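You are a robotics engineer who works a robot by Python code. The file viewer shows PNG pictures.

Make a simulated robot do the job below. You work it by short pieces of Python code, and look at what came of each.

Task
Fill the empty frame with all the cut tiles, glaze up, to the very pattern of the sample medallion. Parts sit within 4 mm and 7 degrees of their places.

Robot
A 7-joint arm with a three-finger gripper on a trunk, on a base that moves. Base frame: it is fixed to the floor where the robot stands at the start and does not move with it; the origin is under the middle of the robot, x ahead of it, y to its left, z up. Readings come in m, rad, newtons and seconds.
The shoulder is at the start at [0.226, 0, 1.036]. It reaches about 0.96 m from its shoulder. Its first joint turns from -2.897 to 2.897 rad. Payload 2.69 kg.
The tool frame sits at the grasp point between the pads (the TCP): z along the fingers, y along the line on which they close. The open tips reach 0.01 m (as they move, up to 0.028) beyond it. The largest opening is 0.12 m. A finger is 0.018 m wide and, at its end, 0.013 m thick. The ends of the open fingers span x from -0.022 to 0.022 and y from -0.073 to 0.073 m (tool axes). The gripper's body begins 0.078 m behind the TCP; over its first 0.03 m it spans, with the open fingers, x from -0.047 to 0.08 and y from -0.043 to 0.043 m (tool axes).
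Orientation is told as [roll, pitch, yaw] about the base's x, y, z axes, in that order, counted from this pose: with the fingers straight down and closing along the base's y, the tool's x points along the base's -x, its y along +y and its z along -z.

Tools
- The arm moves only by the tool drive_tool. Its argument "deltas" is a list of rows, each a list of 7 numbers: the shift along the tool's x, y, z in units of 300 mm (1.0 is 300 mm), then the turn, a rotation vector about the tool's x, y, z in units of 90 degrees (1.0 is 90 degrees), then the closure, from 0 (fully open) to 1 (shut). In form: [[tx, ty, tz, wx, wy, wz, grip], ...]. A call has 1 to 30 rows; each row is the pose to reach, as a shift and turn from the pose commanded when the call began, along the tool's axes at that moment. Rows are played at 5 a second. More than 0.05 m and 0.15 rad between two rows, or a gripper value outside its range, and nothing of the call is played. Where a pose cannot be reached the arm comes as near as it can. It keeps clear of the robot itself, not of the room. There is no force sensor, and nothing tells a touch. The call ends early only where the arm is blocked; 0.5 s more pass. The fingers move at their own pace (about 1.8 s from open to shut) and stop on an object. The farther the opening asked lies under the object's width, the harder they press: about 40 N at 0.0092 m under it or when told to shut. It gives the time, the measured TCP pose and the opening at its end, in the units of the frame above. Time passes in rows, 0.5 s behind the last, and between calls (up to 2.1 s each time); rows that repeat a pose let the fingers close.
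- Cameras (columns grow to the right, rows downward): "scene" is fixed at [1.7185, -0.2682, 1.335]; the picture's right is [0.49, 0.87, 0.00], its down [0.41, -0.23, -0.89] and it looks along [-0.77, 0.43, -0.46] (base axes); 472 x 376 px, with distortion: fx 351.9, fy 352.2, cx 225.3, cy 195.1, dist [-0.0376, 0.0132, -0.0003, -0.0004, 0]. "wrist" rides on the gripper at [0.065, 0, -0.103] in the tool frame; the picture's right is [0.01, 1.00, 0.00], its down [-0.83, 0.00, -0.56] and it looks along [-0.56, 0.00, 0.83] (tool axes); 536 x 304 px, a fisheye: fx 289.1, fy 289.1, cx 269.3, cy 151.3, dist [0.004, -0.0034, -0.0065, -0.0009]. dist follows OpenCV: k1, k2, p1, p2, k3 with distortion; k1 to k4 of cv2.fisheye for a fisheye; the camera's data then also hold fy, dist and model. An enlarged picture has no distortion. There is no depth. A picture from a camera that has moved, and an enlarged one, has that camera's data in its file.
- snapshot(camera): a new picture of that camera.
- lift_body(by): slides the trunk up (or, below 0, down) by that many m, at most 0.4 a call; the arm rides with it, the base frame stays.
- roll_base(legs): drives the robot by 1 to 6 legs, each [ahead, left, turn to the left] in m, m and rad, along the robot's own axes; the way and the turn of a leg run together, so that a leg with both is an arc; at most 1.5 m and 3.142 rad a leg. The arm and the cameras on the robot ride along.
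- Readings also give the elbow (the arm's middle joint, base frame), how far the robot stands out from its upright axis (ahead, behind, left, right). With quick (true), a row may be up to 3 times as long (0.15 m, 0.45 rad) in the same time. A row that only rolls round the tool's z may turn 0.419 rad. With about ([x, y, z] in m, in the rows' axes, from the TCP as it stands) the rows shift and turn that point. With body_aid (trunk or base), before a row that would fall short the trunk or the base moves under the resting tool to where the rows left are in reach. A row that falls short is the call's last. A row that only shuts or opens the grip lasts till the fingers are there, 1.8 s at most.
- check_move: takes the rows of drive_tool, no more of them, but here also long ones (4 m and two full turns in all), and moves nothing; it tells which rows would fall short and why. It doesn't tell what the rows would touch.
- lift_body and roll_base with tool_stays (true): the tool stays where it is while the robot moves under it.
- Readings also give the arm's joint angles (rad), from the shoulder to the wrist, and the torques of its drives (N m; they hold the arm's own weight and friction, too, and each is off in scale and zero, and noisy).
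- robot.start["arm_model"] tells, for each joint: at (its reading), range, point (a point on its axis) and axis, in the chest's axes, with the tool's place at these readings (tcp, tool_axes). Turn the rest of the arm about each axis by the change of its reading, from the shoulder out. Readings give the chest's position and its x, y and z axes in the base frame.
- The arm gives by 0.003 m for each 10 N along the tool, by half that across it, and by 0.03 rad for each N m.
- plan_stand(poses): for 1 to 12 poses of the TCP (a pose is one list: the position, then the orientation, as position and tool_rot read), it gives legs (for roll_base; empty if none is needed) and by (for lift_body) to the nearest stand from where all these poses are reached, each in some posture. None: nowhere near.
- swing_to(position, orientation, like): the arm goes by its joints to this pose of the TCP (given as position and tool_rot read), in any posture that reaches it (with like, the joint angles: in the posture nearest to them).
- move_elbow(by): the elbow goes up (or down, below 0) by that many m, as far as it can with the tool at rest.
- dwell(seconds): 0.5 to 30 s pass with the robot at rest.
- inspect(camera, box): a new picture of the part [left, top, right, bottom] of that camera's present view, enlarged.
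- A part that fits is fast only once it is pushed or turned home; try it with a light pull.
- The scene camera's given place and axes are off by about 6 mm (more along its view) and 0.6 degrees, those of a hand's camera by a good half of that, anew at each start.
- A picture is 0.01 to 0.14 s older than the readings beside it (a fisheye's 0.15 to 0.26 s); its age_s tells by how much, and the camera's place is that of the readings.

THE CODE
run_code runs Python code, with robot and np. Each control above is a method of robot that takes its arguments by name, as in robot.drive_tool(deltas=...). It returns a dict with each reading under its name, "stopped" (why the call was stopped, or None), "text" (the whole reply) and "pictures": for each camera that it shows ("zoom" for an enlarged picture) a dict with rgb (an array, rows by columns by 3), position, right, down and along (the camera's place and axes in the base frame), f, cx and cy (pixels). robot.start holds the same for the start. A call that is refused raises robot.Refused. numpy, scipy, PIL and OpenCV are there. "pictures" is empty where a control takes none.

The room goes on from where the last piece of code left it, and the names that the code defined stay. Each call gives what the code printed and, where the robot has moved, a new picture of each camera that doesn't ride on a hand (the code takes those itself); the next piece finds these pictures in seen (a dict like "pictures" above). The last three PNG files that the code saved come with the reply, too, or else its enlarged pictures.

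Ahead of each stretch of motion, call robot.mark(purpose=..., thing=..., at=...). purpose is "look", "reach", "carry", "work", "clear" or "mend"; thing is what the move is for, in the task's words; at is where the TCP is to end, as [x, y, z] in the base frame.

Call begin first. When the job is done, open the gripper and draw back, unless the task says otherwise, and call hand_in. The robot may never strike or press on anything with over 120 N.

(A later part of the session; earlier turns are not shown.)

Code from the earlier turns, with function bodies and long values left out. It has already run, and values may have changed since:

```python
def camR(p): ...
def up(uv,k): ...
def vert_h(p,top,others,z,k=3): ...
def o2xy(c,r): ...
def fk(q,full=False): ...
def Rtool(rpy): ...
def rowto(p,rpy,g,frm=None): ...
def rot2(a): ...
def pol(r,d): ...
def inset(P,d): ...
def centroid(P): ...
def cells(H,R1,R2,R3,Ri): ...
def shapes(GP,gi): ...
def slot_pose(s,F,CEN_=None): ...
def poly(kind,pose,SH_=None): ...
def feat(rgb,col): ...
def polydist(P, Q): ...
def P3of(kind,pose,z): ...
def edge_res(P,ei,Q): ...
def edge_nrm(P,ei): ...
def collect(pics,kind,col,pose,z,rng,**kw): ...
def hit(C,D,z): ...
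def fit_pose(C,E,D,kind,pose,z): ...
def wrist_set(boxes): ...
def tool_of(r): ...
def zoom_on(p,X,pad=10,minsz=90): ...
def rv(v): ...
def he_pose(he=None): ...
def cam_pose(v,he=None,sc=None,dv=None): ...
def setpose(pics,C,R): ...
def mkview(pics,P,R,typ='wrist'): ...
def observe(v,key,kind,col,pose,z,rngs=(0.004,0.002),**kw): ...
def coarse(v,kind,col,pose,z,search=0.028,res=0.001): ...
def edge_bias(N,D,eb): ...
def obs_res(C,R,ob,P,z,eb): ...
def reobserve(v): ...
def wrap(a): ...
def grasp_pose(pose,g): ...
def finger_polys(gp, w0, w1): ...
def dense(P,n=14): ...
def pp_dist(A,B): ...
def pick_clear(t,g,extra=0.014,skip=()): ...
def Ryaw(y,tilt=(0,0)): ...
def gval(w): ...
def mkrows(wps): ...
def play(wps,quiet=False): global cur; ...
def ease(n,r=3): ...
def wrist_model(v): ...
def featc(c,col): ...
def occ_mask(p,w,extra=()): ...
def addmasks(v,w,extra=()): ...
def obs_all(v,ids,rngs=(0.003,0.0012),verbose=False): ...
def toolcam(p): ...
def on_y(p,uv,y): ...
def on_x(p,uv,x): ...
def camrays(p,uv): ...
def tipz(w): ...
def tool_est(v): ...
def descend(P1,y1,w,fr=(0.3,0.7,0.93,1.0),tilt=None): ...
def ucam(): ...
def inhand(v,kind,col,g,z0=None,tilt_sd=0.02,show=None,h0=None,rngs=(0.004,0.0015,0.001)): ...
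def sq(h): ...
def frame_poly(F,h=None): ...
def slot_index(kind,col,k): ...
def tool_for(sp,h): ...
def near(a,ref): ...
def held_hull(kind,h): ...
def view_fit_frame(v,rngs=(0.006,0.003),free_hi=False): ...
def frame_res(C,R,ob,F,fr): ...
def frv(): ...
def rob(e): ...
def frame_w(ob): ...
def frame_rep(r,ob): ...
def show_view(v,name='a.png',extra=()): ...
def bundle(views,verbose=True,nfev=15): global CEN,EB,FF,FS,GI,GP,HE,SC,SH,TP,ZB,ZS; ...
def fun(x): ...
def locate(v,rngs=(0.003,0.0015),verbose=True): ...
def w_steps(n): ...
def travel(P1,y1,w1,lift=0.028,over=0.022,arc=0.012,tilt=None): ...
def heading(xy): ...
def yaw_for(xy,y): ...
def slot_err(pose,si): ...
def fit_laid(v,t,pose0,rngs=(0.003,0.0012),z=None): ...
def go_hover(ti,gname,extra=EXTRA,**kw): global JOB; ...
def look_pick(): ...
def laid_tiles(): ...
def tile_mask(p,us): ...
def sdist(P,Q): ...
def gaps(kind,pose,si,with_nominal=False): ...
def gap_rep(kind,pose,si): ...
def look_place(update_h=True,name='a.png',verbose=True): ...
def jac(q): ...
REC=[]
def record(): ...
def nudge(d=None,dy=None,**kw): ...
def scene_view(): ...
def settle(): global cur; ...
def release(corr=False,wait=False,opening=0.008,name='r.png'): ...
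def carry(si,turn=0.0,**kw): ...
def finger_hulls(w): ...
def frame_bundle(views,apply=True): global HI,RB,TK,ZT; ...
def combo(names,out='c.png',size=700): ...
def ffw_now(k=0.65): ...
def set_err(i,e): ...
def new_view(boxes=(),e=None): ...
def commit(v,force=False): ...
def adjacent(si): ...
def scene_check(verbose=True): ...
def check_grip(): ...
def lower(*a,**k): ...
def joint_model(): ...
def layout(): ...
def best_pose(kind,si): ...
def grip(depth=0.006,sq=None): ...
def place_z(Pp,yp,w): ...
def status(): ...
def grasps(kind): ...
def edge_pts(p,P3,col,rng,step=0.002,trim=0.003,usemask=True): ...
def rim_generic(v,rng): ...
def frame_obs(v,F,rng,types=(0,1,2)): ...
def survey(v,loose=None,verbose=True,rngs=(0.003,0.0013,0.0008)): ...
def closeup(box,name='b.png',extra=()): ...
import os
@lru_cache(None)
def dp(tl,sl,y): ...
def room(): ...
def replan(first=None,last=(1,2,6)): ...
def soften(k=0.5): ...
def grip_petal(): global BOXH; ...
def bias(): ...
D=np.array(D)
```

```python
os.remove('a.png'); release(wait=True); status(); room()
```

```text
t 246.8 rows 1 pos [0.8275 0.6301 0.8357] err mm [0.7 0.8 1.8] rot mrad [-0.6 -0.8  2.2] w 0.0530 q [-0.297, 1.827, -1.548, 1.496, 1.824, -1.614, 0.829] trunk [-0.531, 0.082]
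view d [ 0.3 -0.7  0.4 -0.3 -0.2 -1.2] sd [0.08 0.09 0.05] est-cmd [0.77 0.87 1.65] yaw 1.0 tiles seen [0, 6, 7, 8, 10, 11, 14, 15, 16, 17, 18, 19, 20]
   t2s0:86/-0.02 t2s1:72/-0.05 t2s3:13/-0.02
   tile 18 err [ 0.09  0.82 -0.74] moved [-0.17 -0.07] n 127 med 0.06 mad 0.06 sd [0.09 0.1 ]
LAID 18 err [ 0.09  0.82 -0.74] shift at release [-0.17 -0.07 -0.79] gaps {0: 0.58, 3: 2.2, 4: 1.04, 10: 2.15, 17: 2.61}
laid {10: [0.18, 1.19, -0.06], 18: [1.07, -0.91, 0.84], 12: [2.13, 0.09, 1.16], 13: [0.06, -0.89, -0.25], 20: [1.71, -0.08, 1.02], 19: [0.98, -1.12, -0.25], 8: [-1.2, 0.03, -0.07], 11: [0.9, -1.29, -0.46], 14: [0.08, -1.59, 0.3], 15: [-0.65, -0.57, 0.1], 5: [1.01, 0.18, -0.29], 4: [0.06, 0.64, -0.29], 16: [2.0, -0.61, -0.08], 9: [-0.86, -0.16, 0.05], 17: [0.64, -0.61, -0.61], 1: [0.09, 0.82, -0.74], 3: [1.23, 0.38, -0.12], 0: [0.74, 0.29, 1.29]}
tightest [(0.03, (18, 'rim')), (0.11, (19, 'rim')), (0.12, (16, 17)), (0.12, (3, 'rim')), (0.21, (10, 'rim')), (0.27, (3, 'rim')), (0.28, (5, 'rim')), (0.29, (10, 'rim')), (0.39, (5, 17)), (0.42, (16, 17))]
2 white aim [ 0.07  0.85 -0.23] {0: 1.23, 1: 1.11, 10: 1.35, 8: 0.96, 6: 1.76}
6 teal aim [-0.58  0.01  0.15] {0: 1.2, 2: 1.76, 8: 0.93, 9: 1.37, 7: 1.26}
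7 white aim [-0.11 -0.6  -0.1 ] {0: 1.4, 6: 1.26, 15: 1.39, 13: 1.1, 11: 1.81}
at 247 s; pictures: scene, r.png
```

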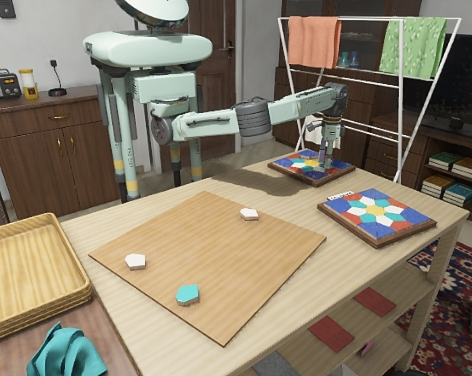

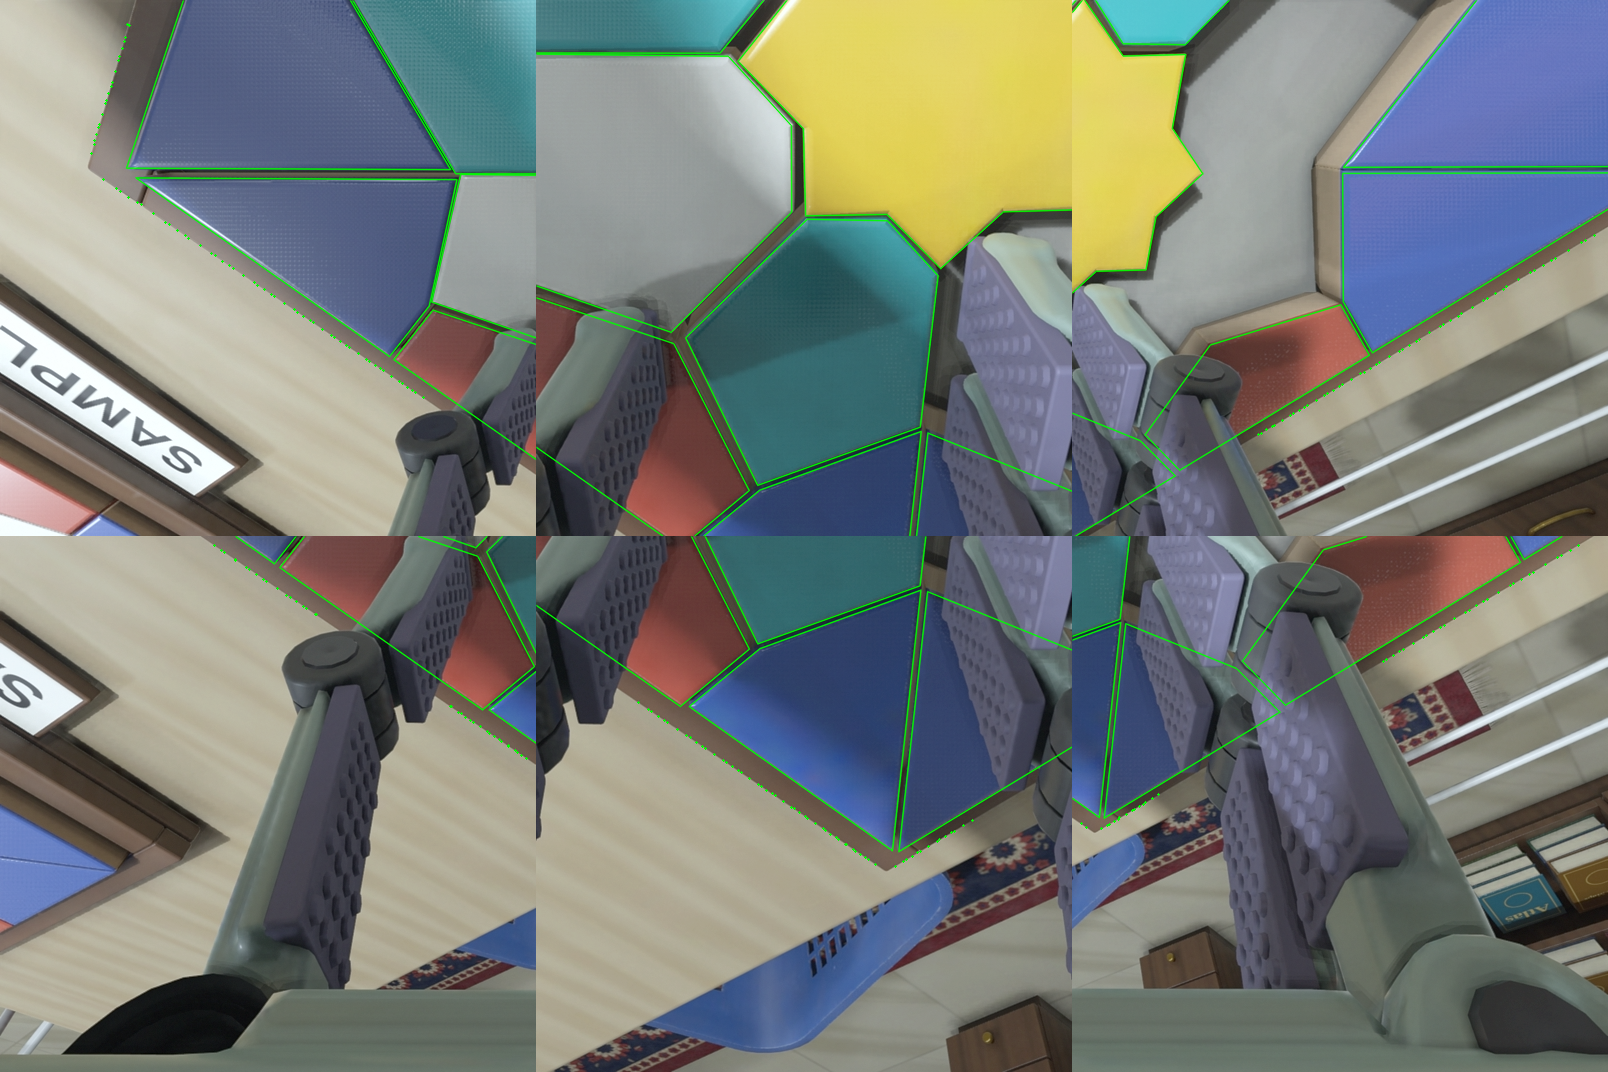

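```python
os.remove('r.png'); go_hover(12,'r1')
```

```text
tile 12 white clear (1, None) yaw 56 -> 51 q7 -0.64
t 252.2 rows 23 pos [ 1.0285 -0.1501  0.8516] err mm [ 1.5 -0.5  0.1] rot mrad [-5.5 -2.   6.7] w 0.0579 q [1.318, 1.738, -1.407, 1.524, 1.73, -1.738, -0.658] trunk [-0.531, 0.082]
seen [12] view d [ 0.5 -0.6  1.5  0.1 -0.2  0. ] est-cmd [ 2.  -1.2  1.6] tile d [-0.2  0.2 -3.8] n [ 4 13 20 26 13  4] mad 0.023 | to go [ -2.2   1.4 -27.6] -0.60 deg
at 252 s; pictures: scene, p.png
```

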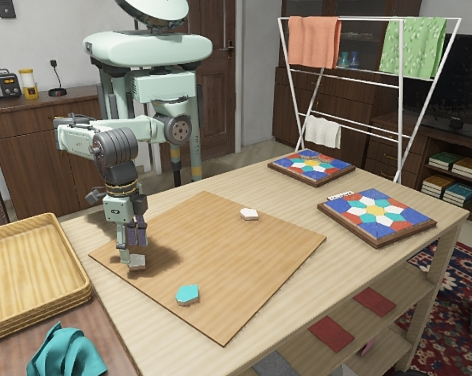

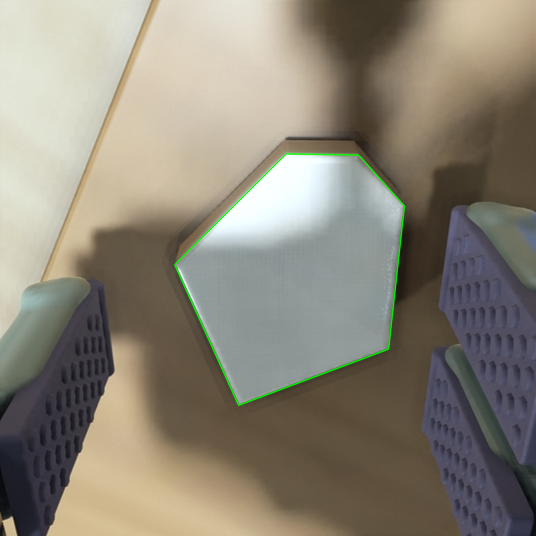

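```python
grip_petal()
```

```text
t 253.9 rows 5 pos [ 1.0295 -0.1491  0.8247] err mm [ 3.9 -0.7 -0.4] rot mrad [-4.  -3.2 -0.8] w 0.0456 q [1.323, 1.698, -1.431, 1.552, 1.691, -1.712, -0.628] trunk [-0.531, 0.082]
width expected 0.0454
in hand: off mm [-1.45 -0.21] turn deg -0.00 depth 5.25 tilt mrad [ 2.3 -1.3] n [10 28 32 32 28 10] mad 0.039 sd [0.07 0.03 2.16 0.14 2.53 2.66]
depth by kinematics 5.25
at 254 s; pictures: scene, h.png
```

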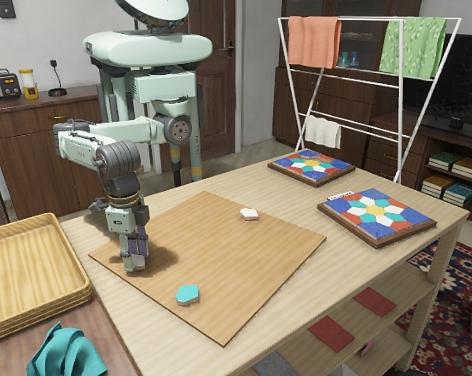

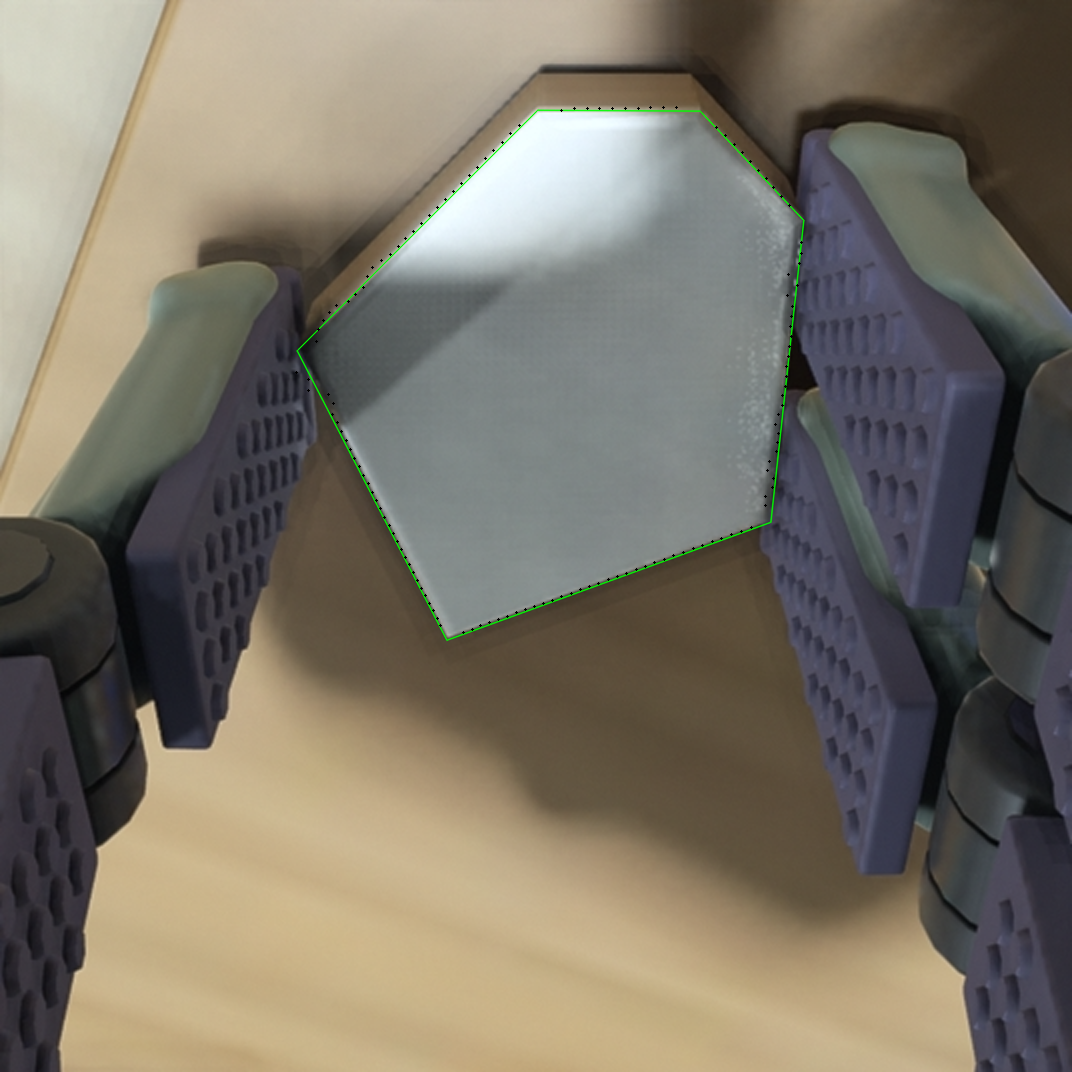

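```python
check_grip(); OFF=np.array([0.0,0.0010,0.0005]); carry(7); print(bias()*1e3)
```

```text
slot 7 ('petal', 'white') aim [-0.11 -0.6  -0.1 ] {0: 1.43, 9: 2.42, 11: 1.81, 13: 1.1, 15: 1.39} yaw 50 -> 190 q7 -1.22 (np.float64(0.8356965051021609), 'tiles')
t 259.2 rows 24 pos [0.7281 0.6134 0.8479] err mm [ 0.7 -0.8  1.8] rot mrad [-1.  -0.2  1.6] w 0.0456 q [-0.332, 1.841, -1.473, 1.717, 1.854, -1.627, -1.255] trunk [-0.531, 0.082]
in hand: off mm [-1.49 -0.31] turn deg 0.55 depth 5.18 tilt mrad [ 1.  -1.3] n [10 28 32 32 28 10] mad 0.080 sd [0.08 0.04 2.59 0.16 2.64 2.73]
view d [-0.5 -1.   0.2  0.6  0.2 -0.5] sd [0.09 0.09 0.09] est-cmd [ 0.13 -0.4   1.53] yaw -0.9 tiles seen [1, 3, 4, 5, 7, 8, 9, 10, 15, 16, 17, 20]
   t2s2:45/-0.04 t2s3:61/-0.00
   tile 1 err [ 1.24 -0.42  1.09] moved [0.08 0.51] n 60 med -0.00 mad 0.06 sd [0.11 0.1 ]
   tile 15 err [ 1.69 -0.79 -0.14] moved [-0.27 -0.23] n 41 med 0.16 mad 0.16 sd [0.09 0.11]
aim [-0.17 -0.61 -0.09] now [-0.22 -2.01  0.13] gaps now {0: 0.55, 9: 3.67, 11: 0.45, 13: 0.43, 15: 2.77} bottom over floor 21.0 | to go [ -0.2    1.38 -11.98] -0.22 deg tiles
[ 0.0198  0.0037 -0.    ]
at 260 s; pictures: scene, a.png
```

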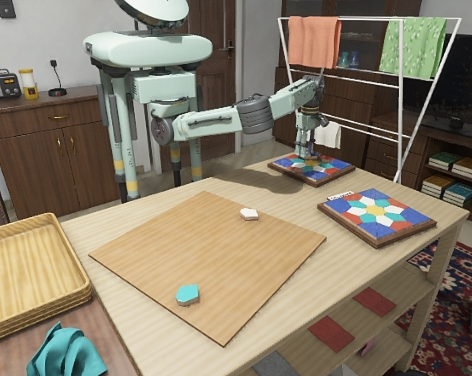

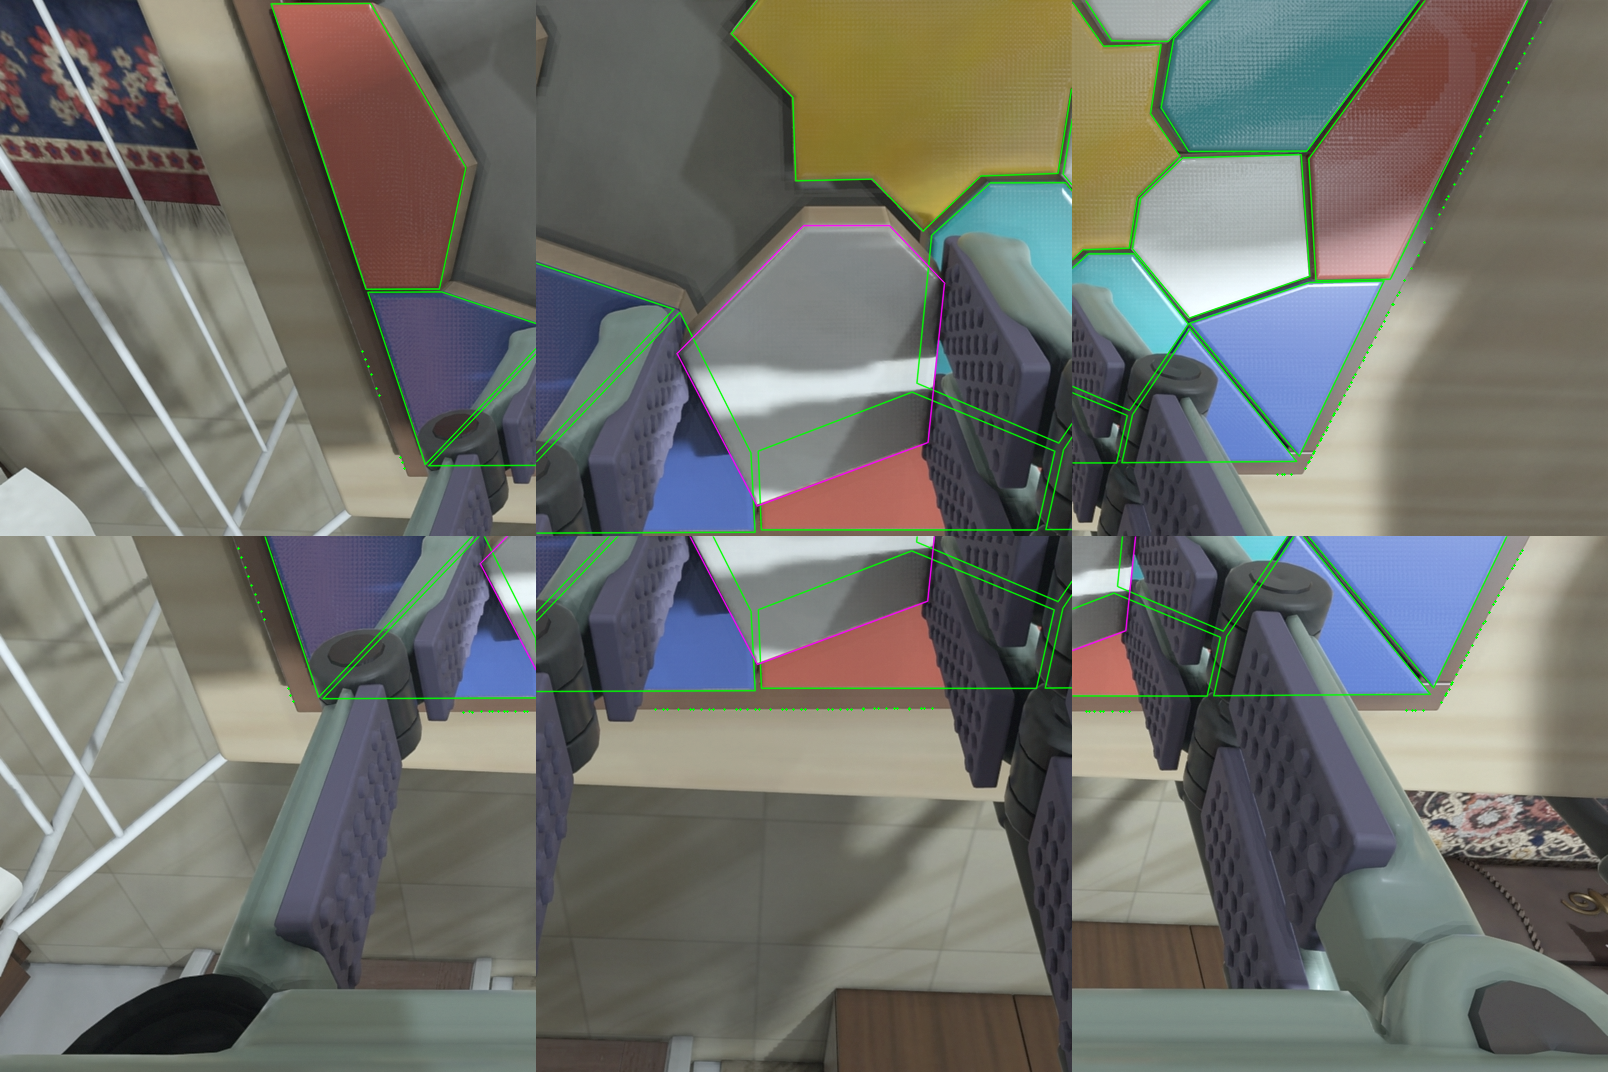

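```python
lower(dz=0.0002,ffw=np.array([-0.0001,0.0005,0]))
```

```text
t 260.9 rows 4 pos [0.7293 0.6155 0.8337] err mm [ 2.   0.4 -0.7] rot mrad [-3.  -0.5  3.4] w 0.0456 q [-0.333, 1.822, -1.489, 1.721, 1.833, -1.616, -1.253] trunk [-0.531, 0.082]
in hand: off mm [-1.45 -0.23] turn deg 0.06 depth 5.32 tilt mrad [ 2.3 -1.8] n [10 28 32 32 28 10] mad 0.042 sd [0.07 0.03 2.41 0.14 2.57 2.65]
view d [-0.1 -1.1  0.4 -0.3  0.4 -0.4] sd [0.1  0.1  0.09] est-cmd [1.14 0.21 0.6 ] yaw 3.0 tiles seen [1, 3, 4, 5, 7, 8, 9, 10, 15, 16, 17, 20]
   t2s2:42/-0.03 t2s3:62/-0.02
   tile 1 err [ 1.25 -0.42  1.1 ] moved [0.07 0.41] n 50 med -0.00 mad 0.05 sd [0.11 0.1 ]
aim [-0.23 -0.62 -0.08] now [ 0.93 -0.74  0.03] gaps now {0: 0.41, 9: 2.79, 11: 1.8, 13: 2.12, 15: 2.01} bottom over floor 8.3 | to go [-1.16 -0.1   0.73] -0.11 deg tiles
dq [ -1. -19. -16.   4. -22.  11.   2.] de [ 1.01  0.61 -0.93 -0.86  0.23  3.91]
at 261 s; pictures: scene, a.png
```

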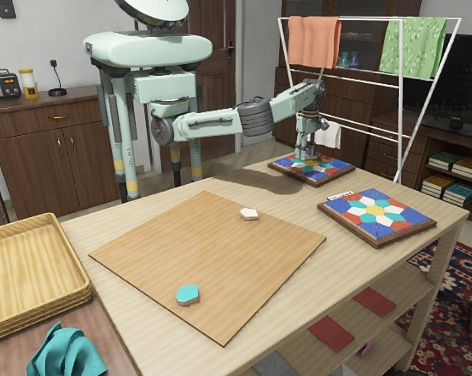

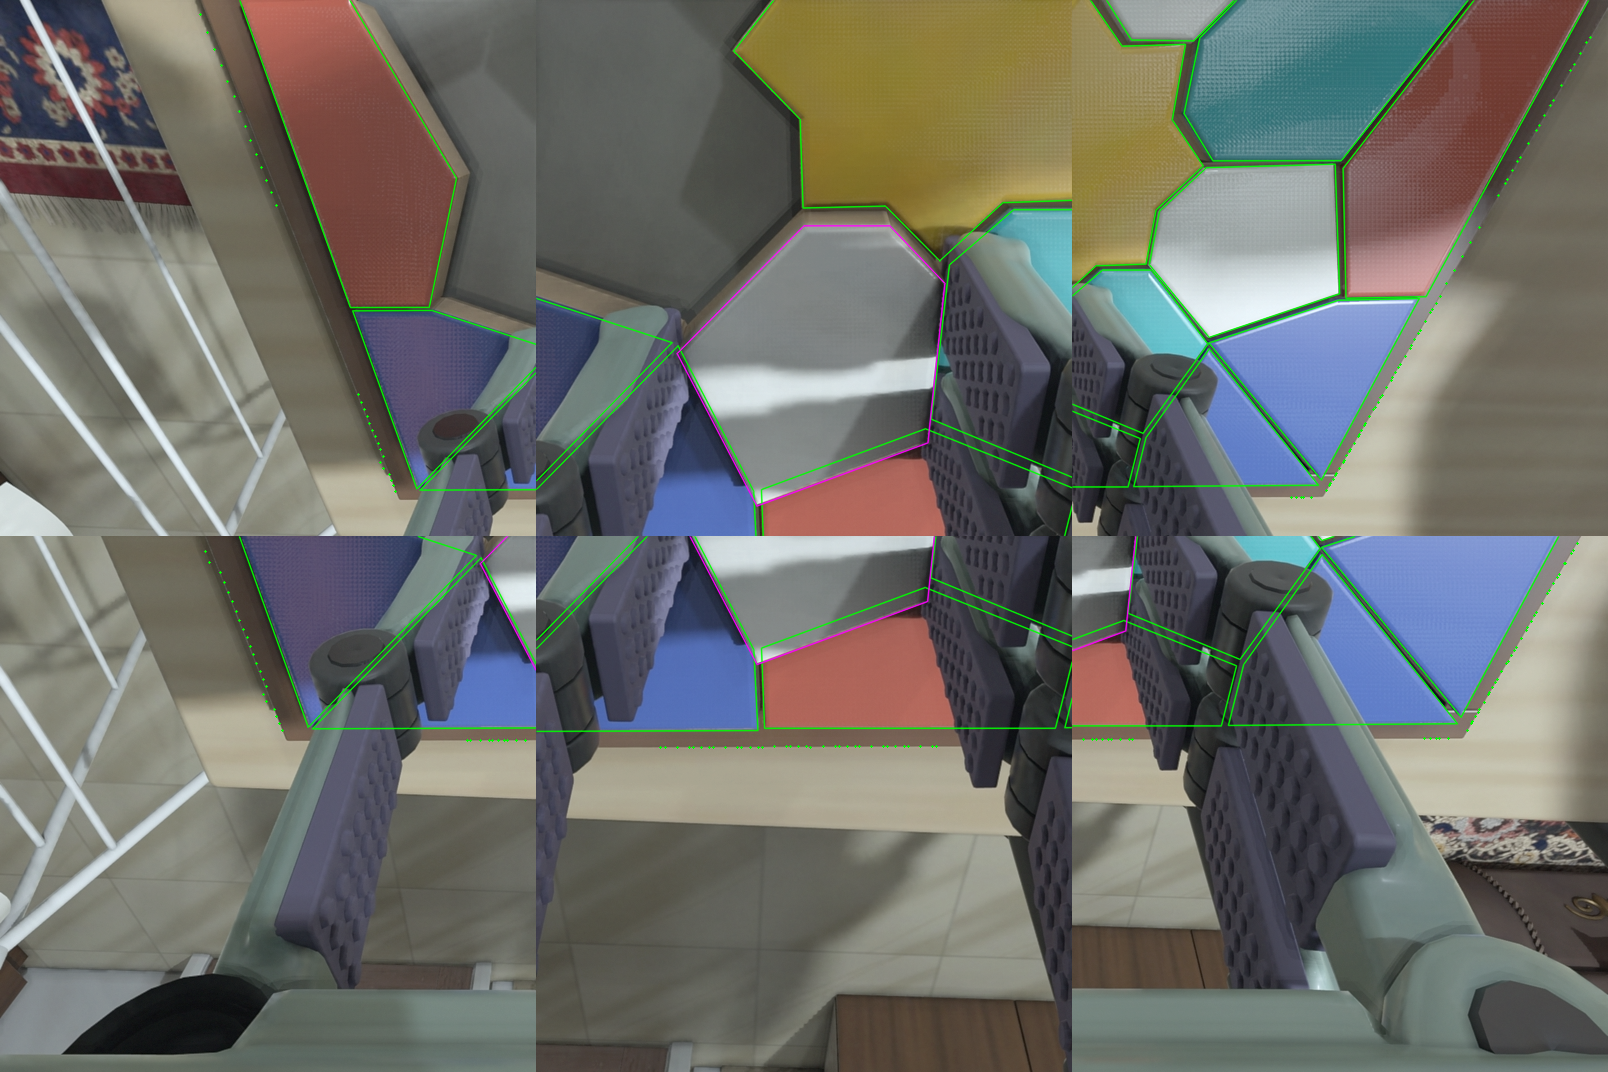

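```python
os.remove('a.png'); release(wait=True); status(); room()
```

```text
t 261.9 rows 1 pos [0.7293 0.6155 0.8339] err mm [ 2.   0.4 -0.5] rot mrad [-3.  -0.5  3.4] w 0.0527 q [-0.333, 1.822, -1.489, 1.721, 1.833, -1.616, -1.253] trunk [-0.531, 0.082]
view d [-0.2 -1.2  0.3 -0.5 -0.   0.1] sd [0.1  0.1  0.09] est-cmd [1.01 0.16 0.51] yaw 3.5 tiles seen [1, 3, 4, 5, 7, 8, 9, 10, 12, 15, 16, 17, 20]
   t2s2:48/-0.03 t2s3:62/-0.02
   tile 12 err [ 0.98 -0.49  1.34] moved [0.01 0.25] n 123 med -0.00 mad 0.06 sd [0.1  0.11]
LAID 12 err [ 0.98 -0.49  1.34] shift at release [0.01 0.25 1.31] gaps {0: 0.43, 9: 2.26, 11: 1.66, 13: 1.78, 15: 1.57}
laid {10: [0.18, 1.19, -0.06], 18: [1.15, -0.67, 0.97], 12: [1.99, 0.16, 1.15], 13: [-0.09, -0.85, -0.05], 20: [1.75, -0.12, 1.03], 19: [0.98, -1.12, -0.25], 8: [-1.18, -0.05, -0.07], 11: [0.87, -1.4, -0.52], 14: [0.06, -1.65, 0.35], 15: [-0.7, -0.53, 0.08], 5: [1.01, 0.18, -0.29], 7: [0.98, -0.49, 1.34], 4: [0.06, 0.64, -0.29], 16: [1.83, -0.7, -0.15], 9: [-1.0, -0.38, 0.06], 17: [0.65, -0.69, -0.52], 1: [0.09, 0.82, -0.74], 3: [1.23, 0.38, -0.12], 0: [0.67, 0.34, 1.3]}
tightest [(0.11, (19, 'rim')), (0.12, (3, 'rim')), (0.2, (18, 'rim')), (0.21, (10, 'rim')), (0.27, (3, 'rim')), (0.28, (5, 'rim')), (0.29, (10, 'rim')), (0.29, (16, 17)), (0.34, (5, 17)), (0.42, (11, 12))]
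2 white aim [ 0.15  0.84 -0.2 ] {0: 1.16, 1: 1.04, 10: 1.29, 8: 0.93, 6: 1.39}
6 teal aim [-0.25  0.15  0.6 ] {0: 1.23, 2: 1.39, 8: 0.51, 9: 1.48, 7: 0.59}
at 262 s; pictures: scene, r.png
```

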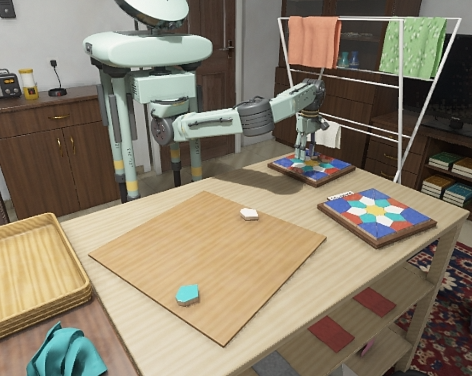

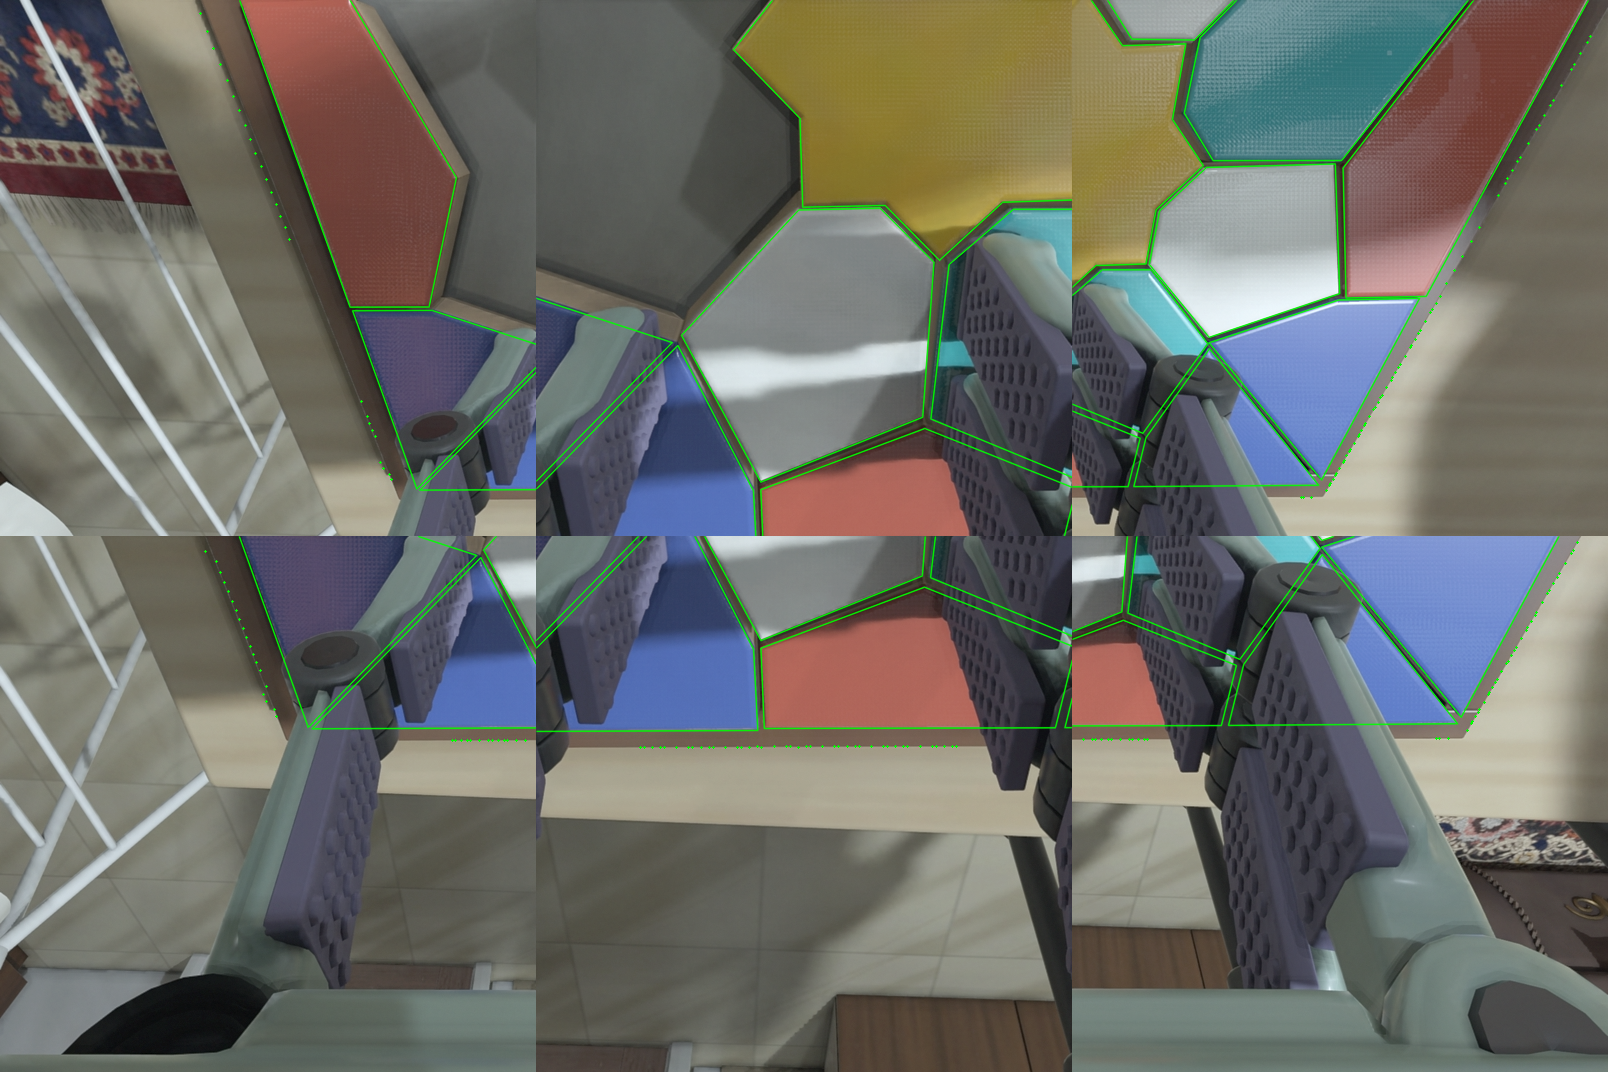

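```python
os.remove('r.png'); go_hover(2,'r1')
```

```text
tile 2 teal clear (1, None) yaw 190 -> 137 q7 -2.25
t 267.5 rows 24 pos [ 1.1909 -0.0818  0.8528] err mm [ 0.5 -0.6  1.3] rot mrad [ 2.2 -2.1  2.3] w 0.0580 q [0.754, 1.731, -1.456, 0.84, 1.618, -1.761, -2.288] trunk [-0.531, 0.082]
seen [2] view d [0.5 0.5 0.4 0.3 0.2 0. ] est-cmd [ 1.  -0.1  1.7] tile d [-0.2 -0.2 -1. ] n [ 4 13 21 27 13  4] mad 0.029 | to go [ -1.2  -0.1 -27.7] -0.19 deg
at 268 s; pictures: scene, p.png
```

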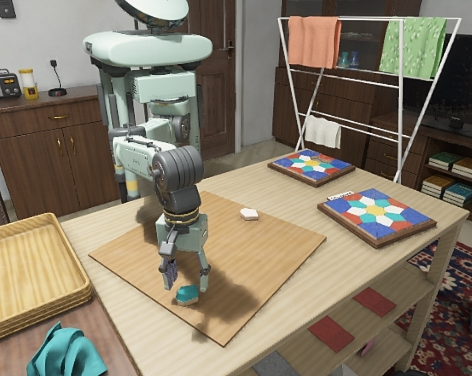

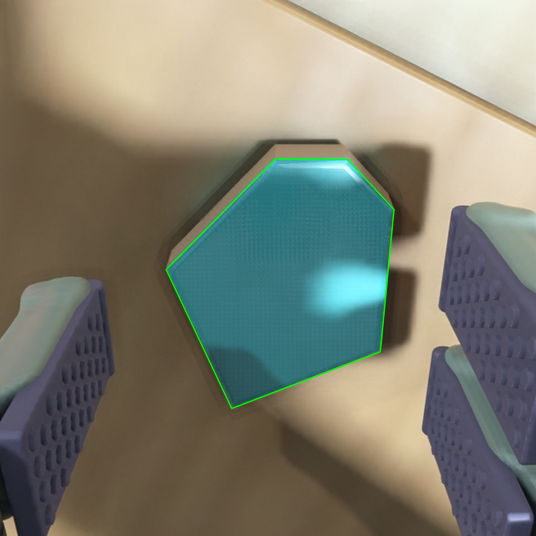

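```python
grip_petal()
```

```text
t 269.2 rows 5 pos [ 1.1914 -0.082   0.8272] err mm [ 1.9 -0.5  2.1] rot mrad [ 2.2 -2.1  5.5] w 0.0455 q [0.773, 1.691, -1.459, 0.878, 1.593, -1.731, -2.272] trunk [-0.531, 0.082]
width expected 0.0454
in hand: off mm [ 1.18 -0.24] turn deg -0.20 depth 3.87 tilt mrad [ 0.3 -0.6] n [10 28 32 32 28 10] mad 0.048 sd [0.07 0.03 2.96 0.14 2.54 2.65]
depth by kinematics 2.75
at 269 s; pictures: scene, h.png
```

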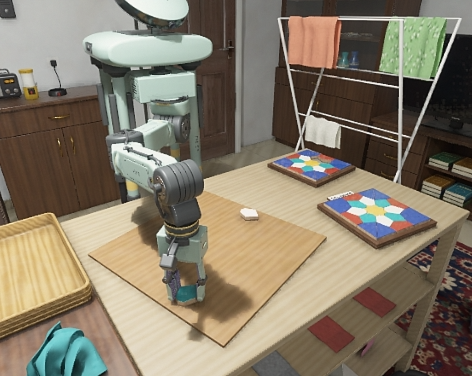

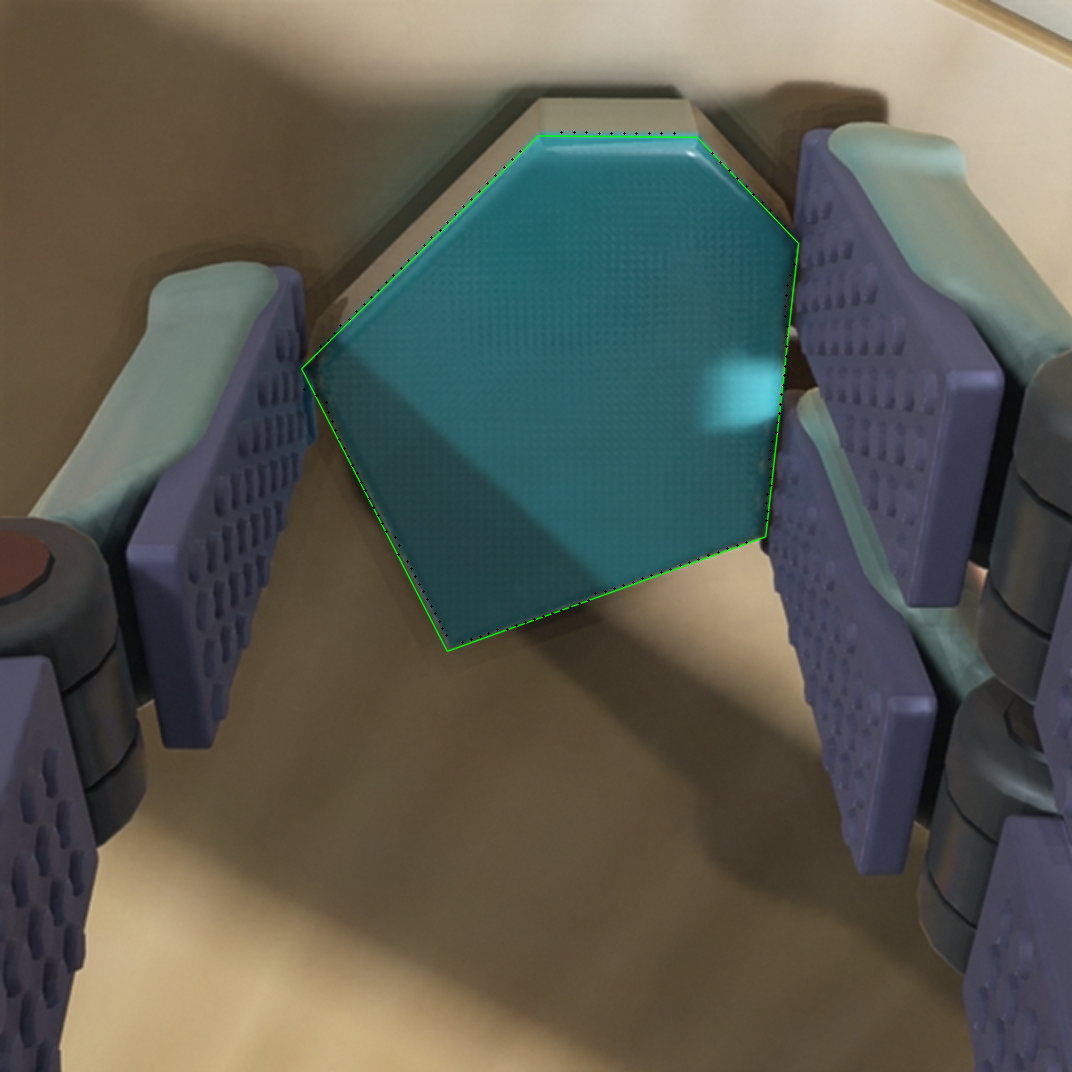

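```python
check_grip(); OFF=np.array([0.0,0.0010,0.0005]); carry(6); print(bias()*1e3)
```

```text
slot 6 ('petal', 'teal') aim [-0.25  0.15  0.6 ] {0: 1.24, 7: 0.61, 8: 0.52, 9: 1.49, 15: 2.31} yaw 137 -> 146 q7 -0.56 (np.float64(0.8356965051021609), 'tiles')
t 274.4 rows 24 pos [0.7555 0.6464 0.8476] err mm [ 1.  -1.1  0.1] rot mrad [ 2.2 -3.9 -3.9] w 0.0455 q [-0.389, 1.89, -1.56, 1.557, 1.887, -1.583, -0.602] trunk [-0.531, 0.082]
in hand: off mm [ 1.2  -0.29] turn deg -0.24 depth 3.94 tilt mrad [-0.5 -1.3] n [10 28 32 32 28 10] mad 0.040 sd [0.07 0.03 2.29 0.13 2.49 2.55]
view d [ 0.  -1.4  0.6 -1.   1.   0.6] sd [0.08 0.08 0.05] est-cmd [ 0.78 -0.86  1.1 ] yaw -3.3 tiles seen [0, 3, 4, 5, 7, 8, 9, 10, 12, 14, 15, 16, 18, 20]
   t2s0:15/0.00 t2s2:73/-0.03
aim [-0.29  0.13  0.57] now [ 0.22 -1.73  0.4 ] gaps now {0: -0.57, 7: -0.41, 8: 2.04, 9: 2.81, 15: 3.11} bottom over floor 20.6 | to go [ -0.84   1.75 -12.93] 0.17 deg tiles
[-0.4993  0.3327  0.    ]
at 275 s; pictures: scene, a.png
```

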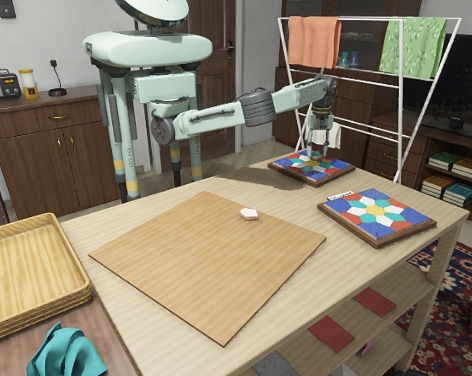

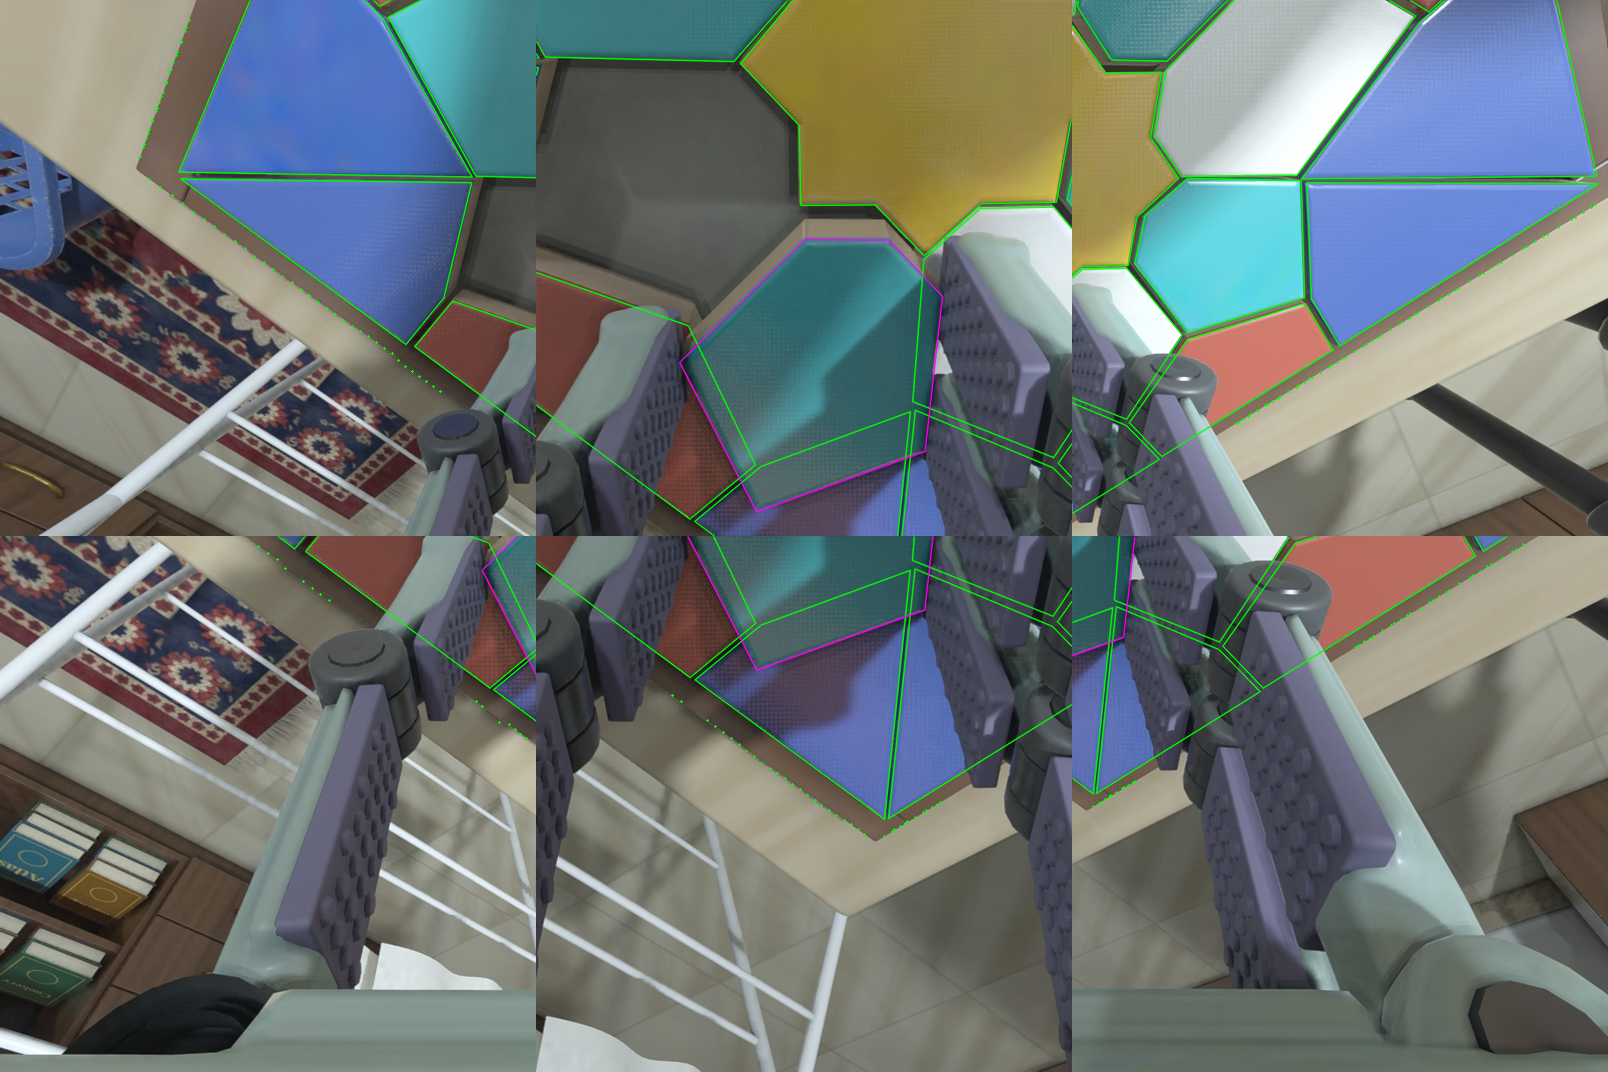

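```python
lower(dz=0.0003,ffw=np.array([-0.0001,0.0006,0]))
```

```text
t 276.1 rows 4 pos [0.7548 0.6474 0.8348] err mm [ 1.  -1.2 -0.1] rot mrad [ 1.7 -4.7  4.1] w 0.0455 q [-0.393, 1.885, -1.587, 1.562, 1.881, -1.559, -0.611] trunk [-0.531, 0.082]
in hand: off mm [ 1.16 -0.31] turn deg -0.15 depth 4.05 tilt mrad [ 0.2 -1.6] n [10 28 32 32 28 10] mad 0.039 sd [0.07 0.03 2.11 0.14 2.46 2.53]
view d [ 0.2 -0.6  0.5 -0.3  2.3 -1.1] sd [0.08 0.08 0.05] est-cmd [ 0.77 -0.04  1.08] yaw 3.0 tiles seen [0, 3, 4, 5, 7, 8, 9, 10, 12, 14, 15, 16, 18, 20]
   t2s0:13/-0.02 t2s2:71/-0.05
aim [-0.34  0.15  0.49] now [-0.12  0.28  0.97] gaps now {0: 1.33, 7: 1.05, 8: 0.24, 9: 1.67, 15: 2.43} bottom over floor 8.0 | to go [-0.19 -0.2  -0.28] -0.48 deg tiles
dq [ -5.  -5. -25.   5.  -6.  24.  -9.] de [-0.01  0.81 -0.02 -0.9  -1.21  6.28]
at 277 s; pictures: scene, a.png
```

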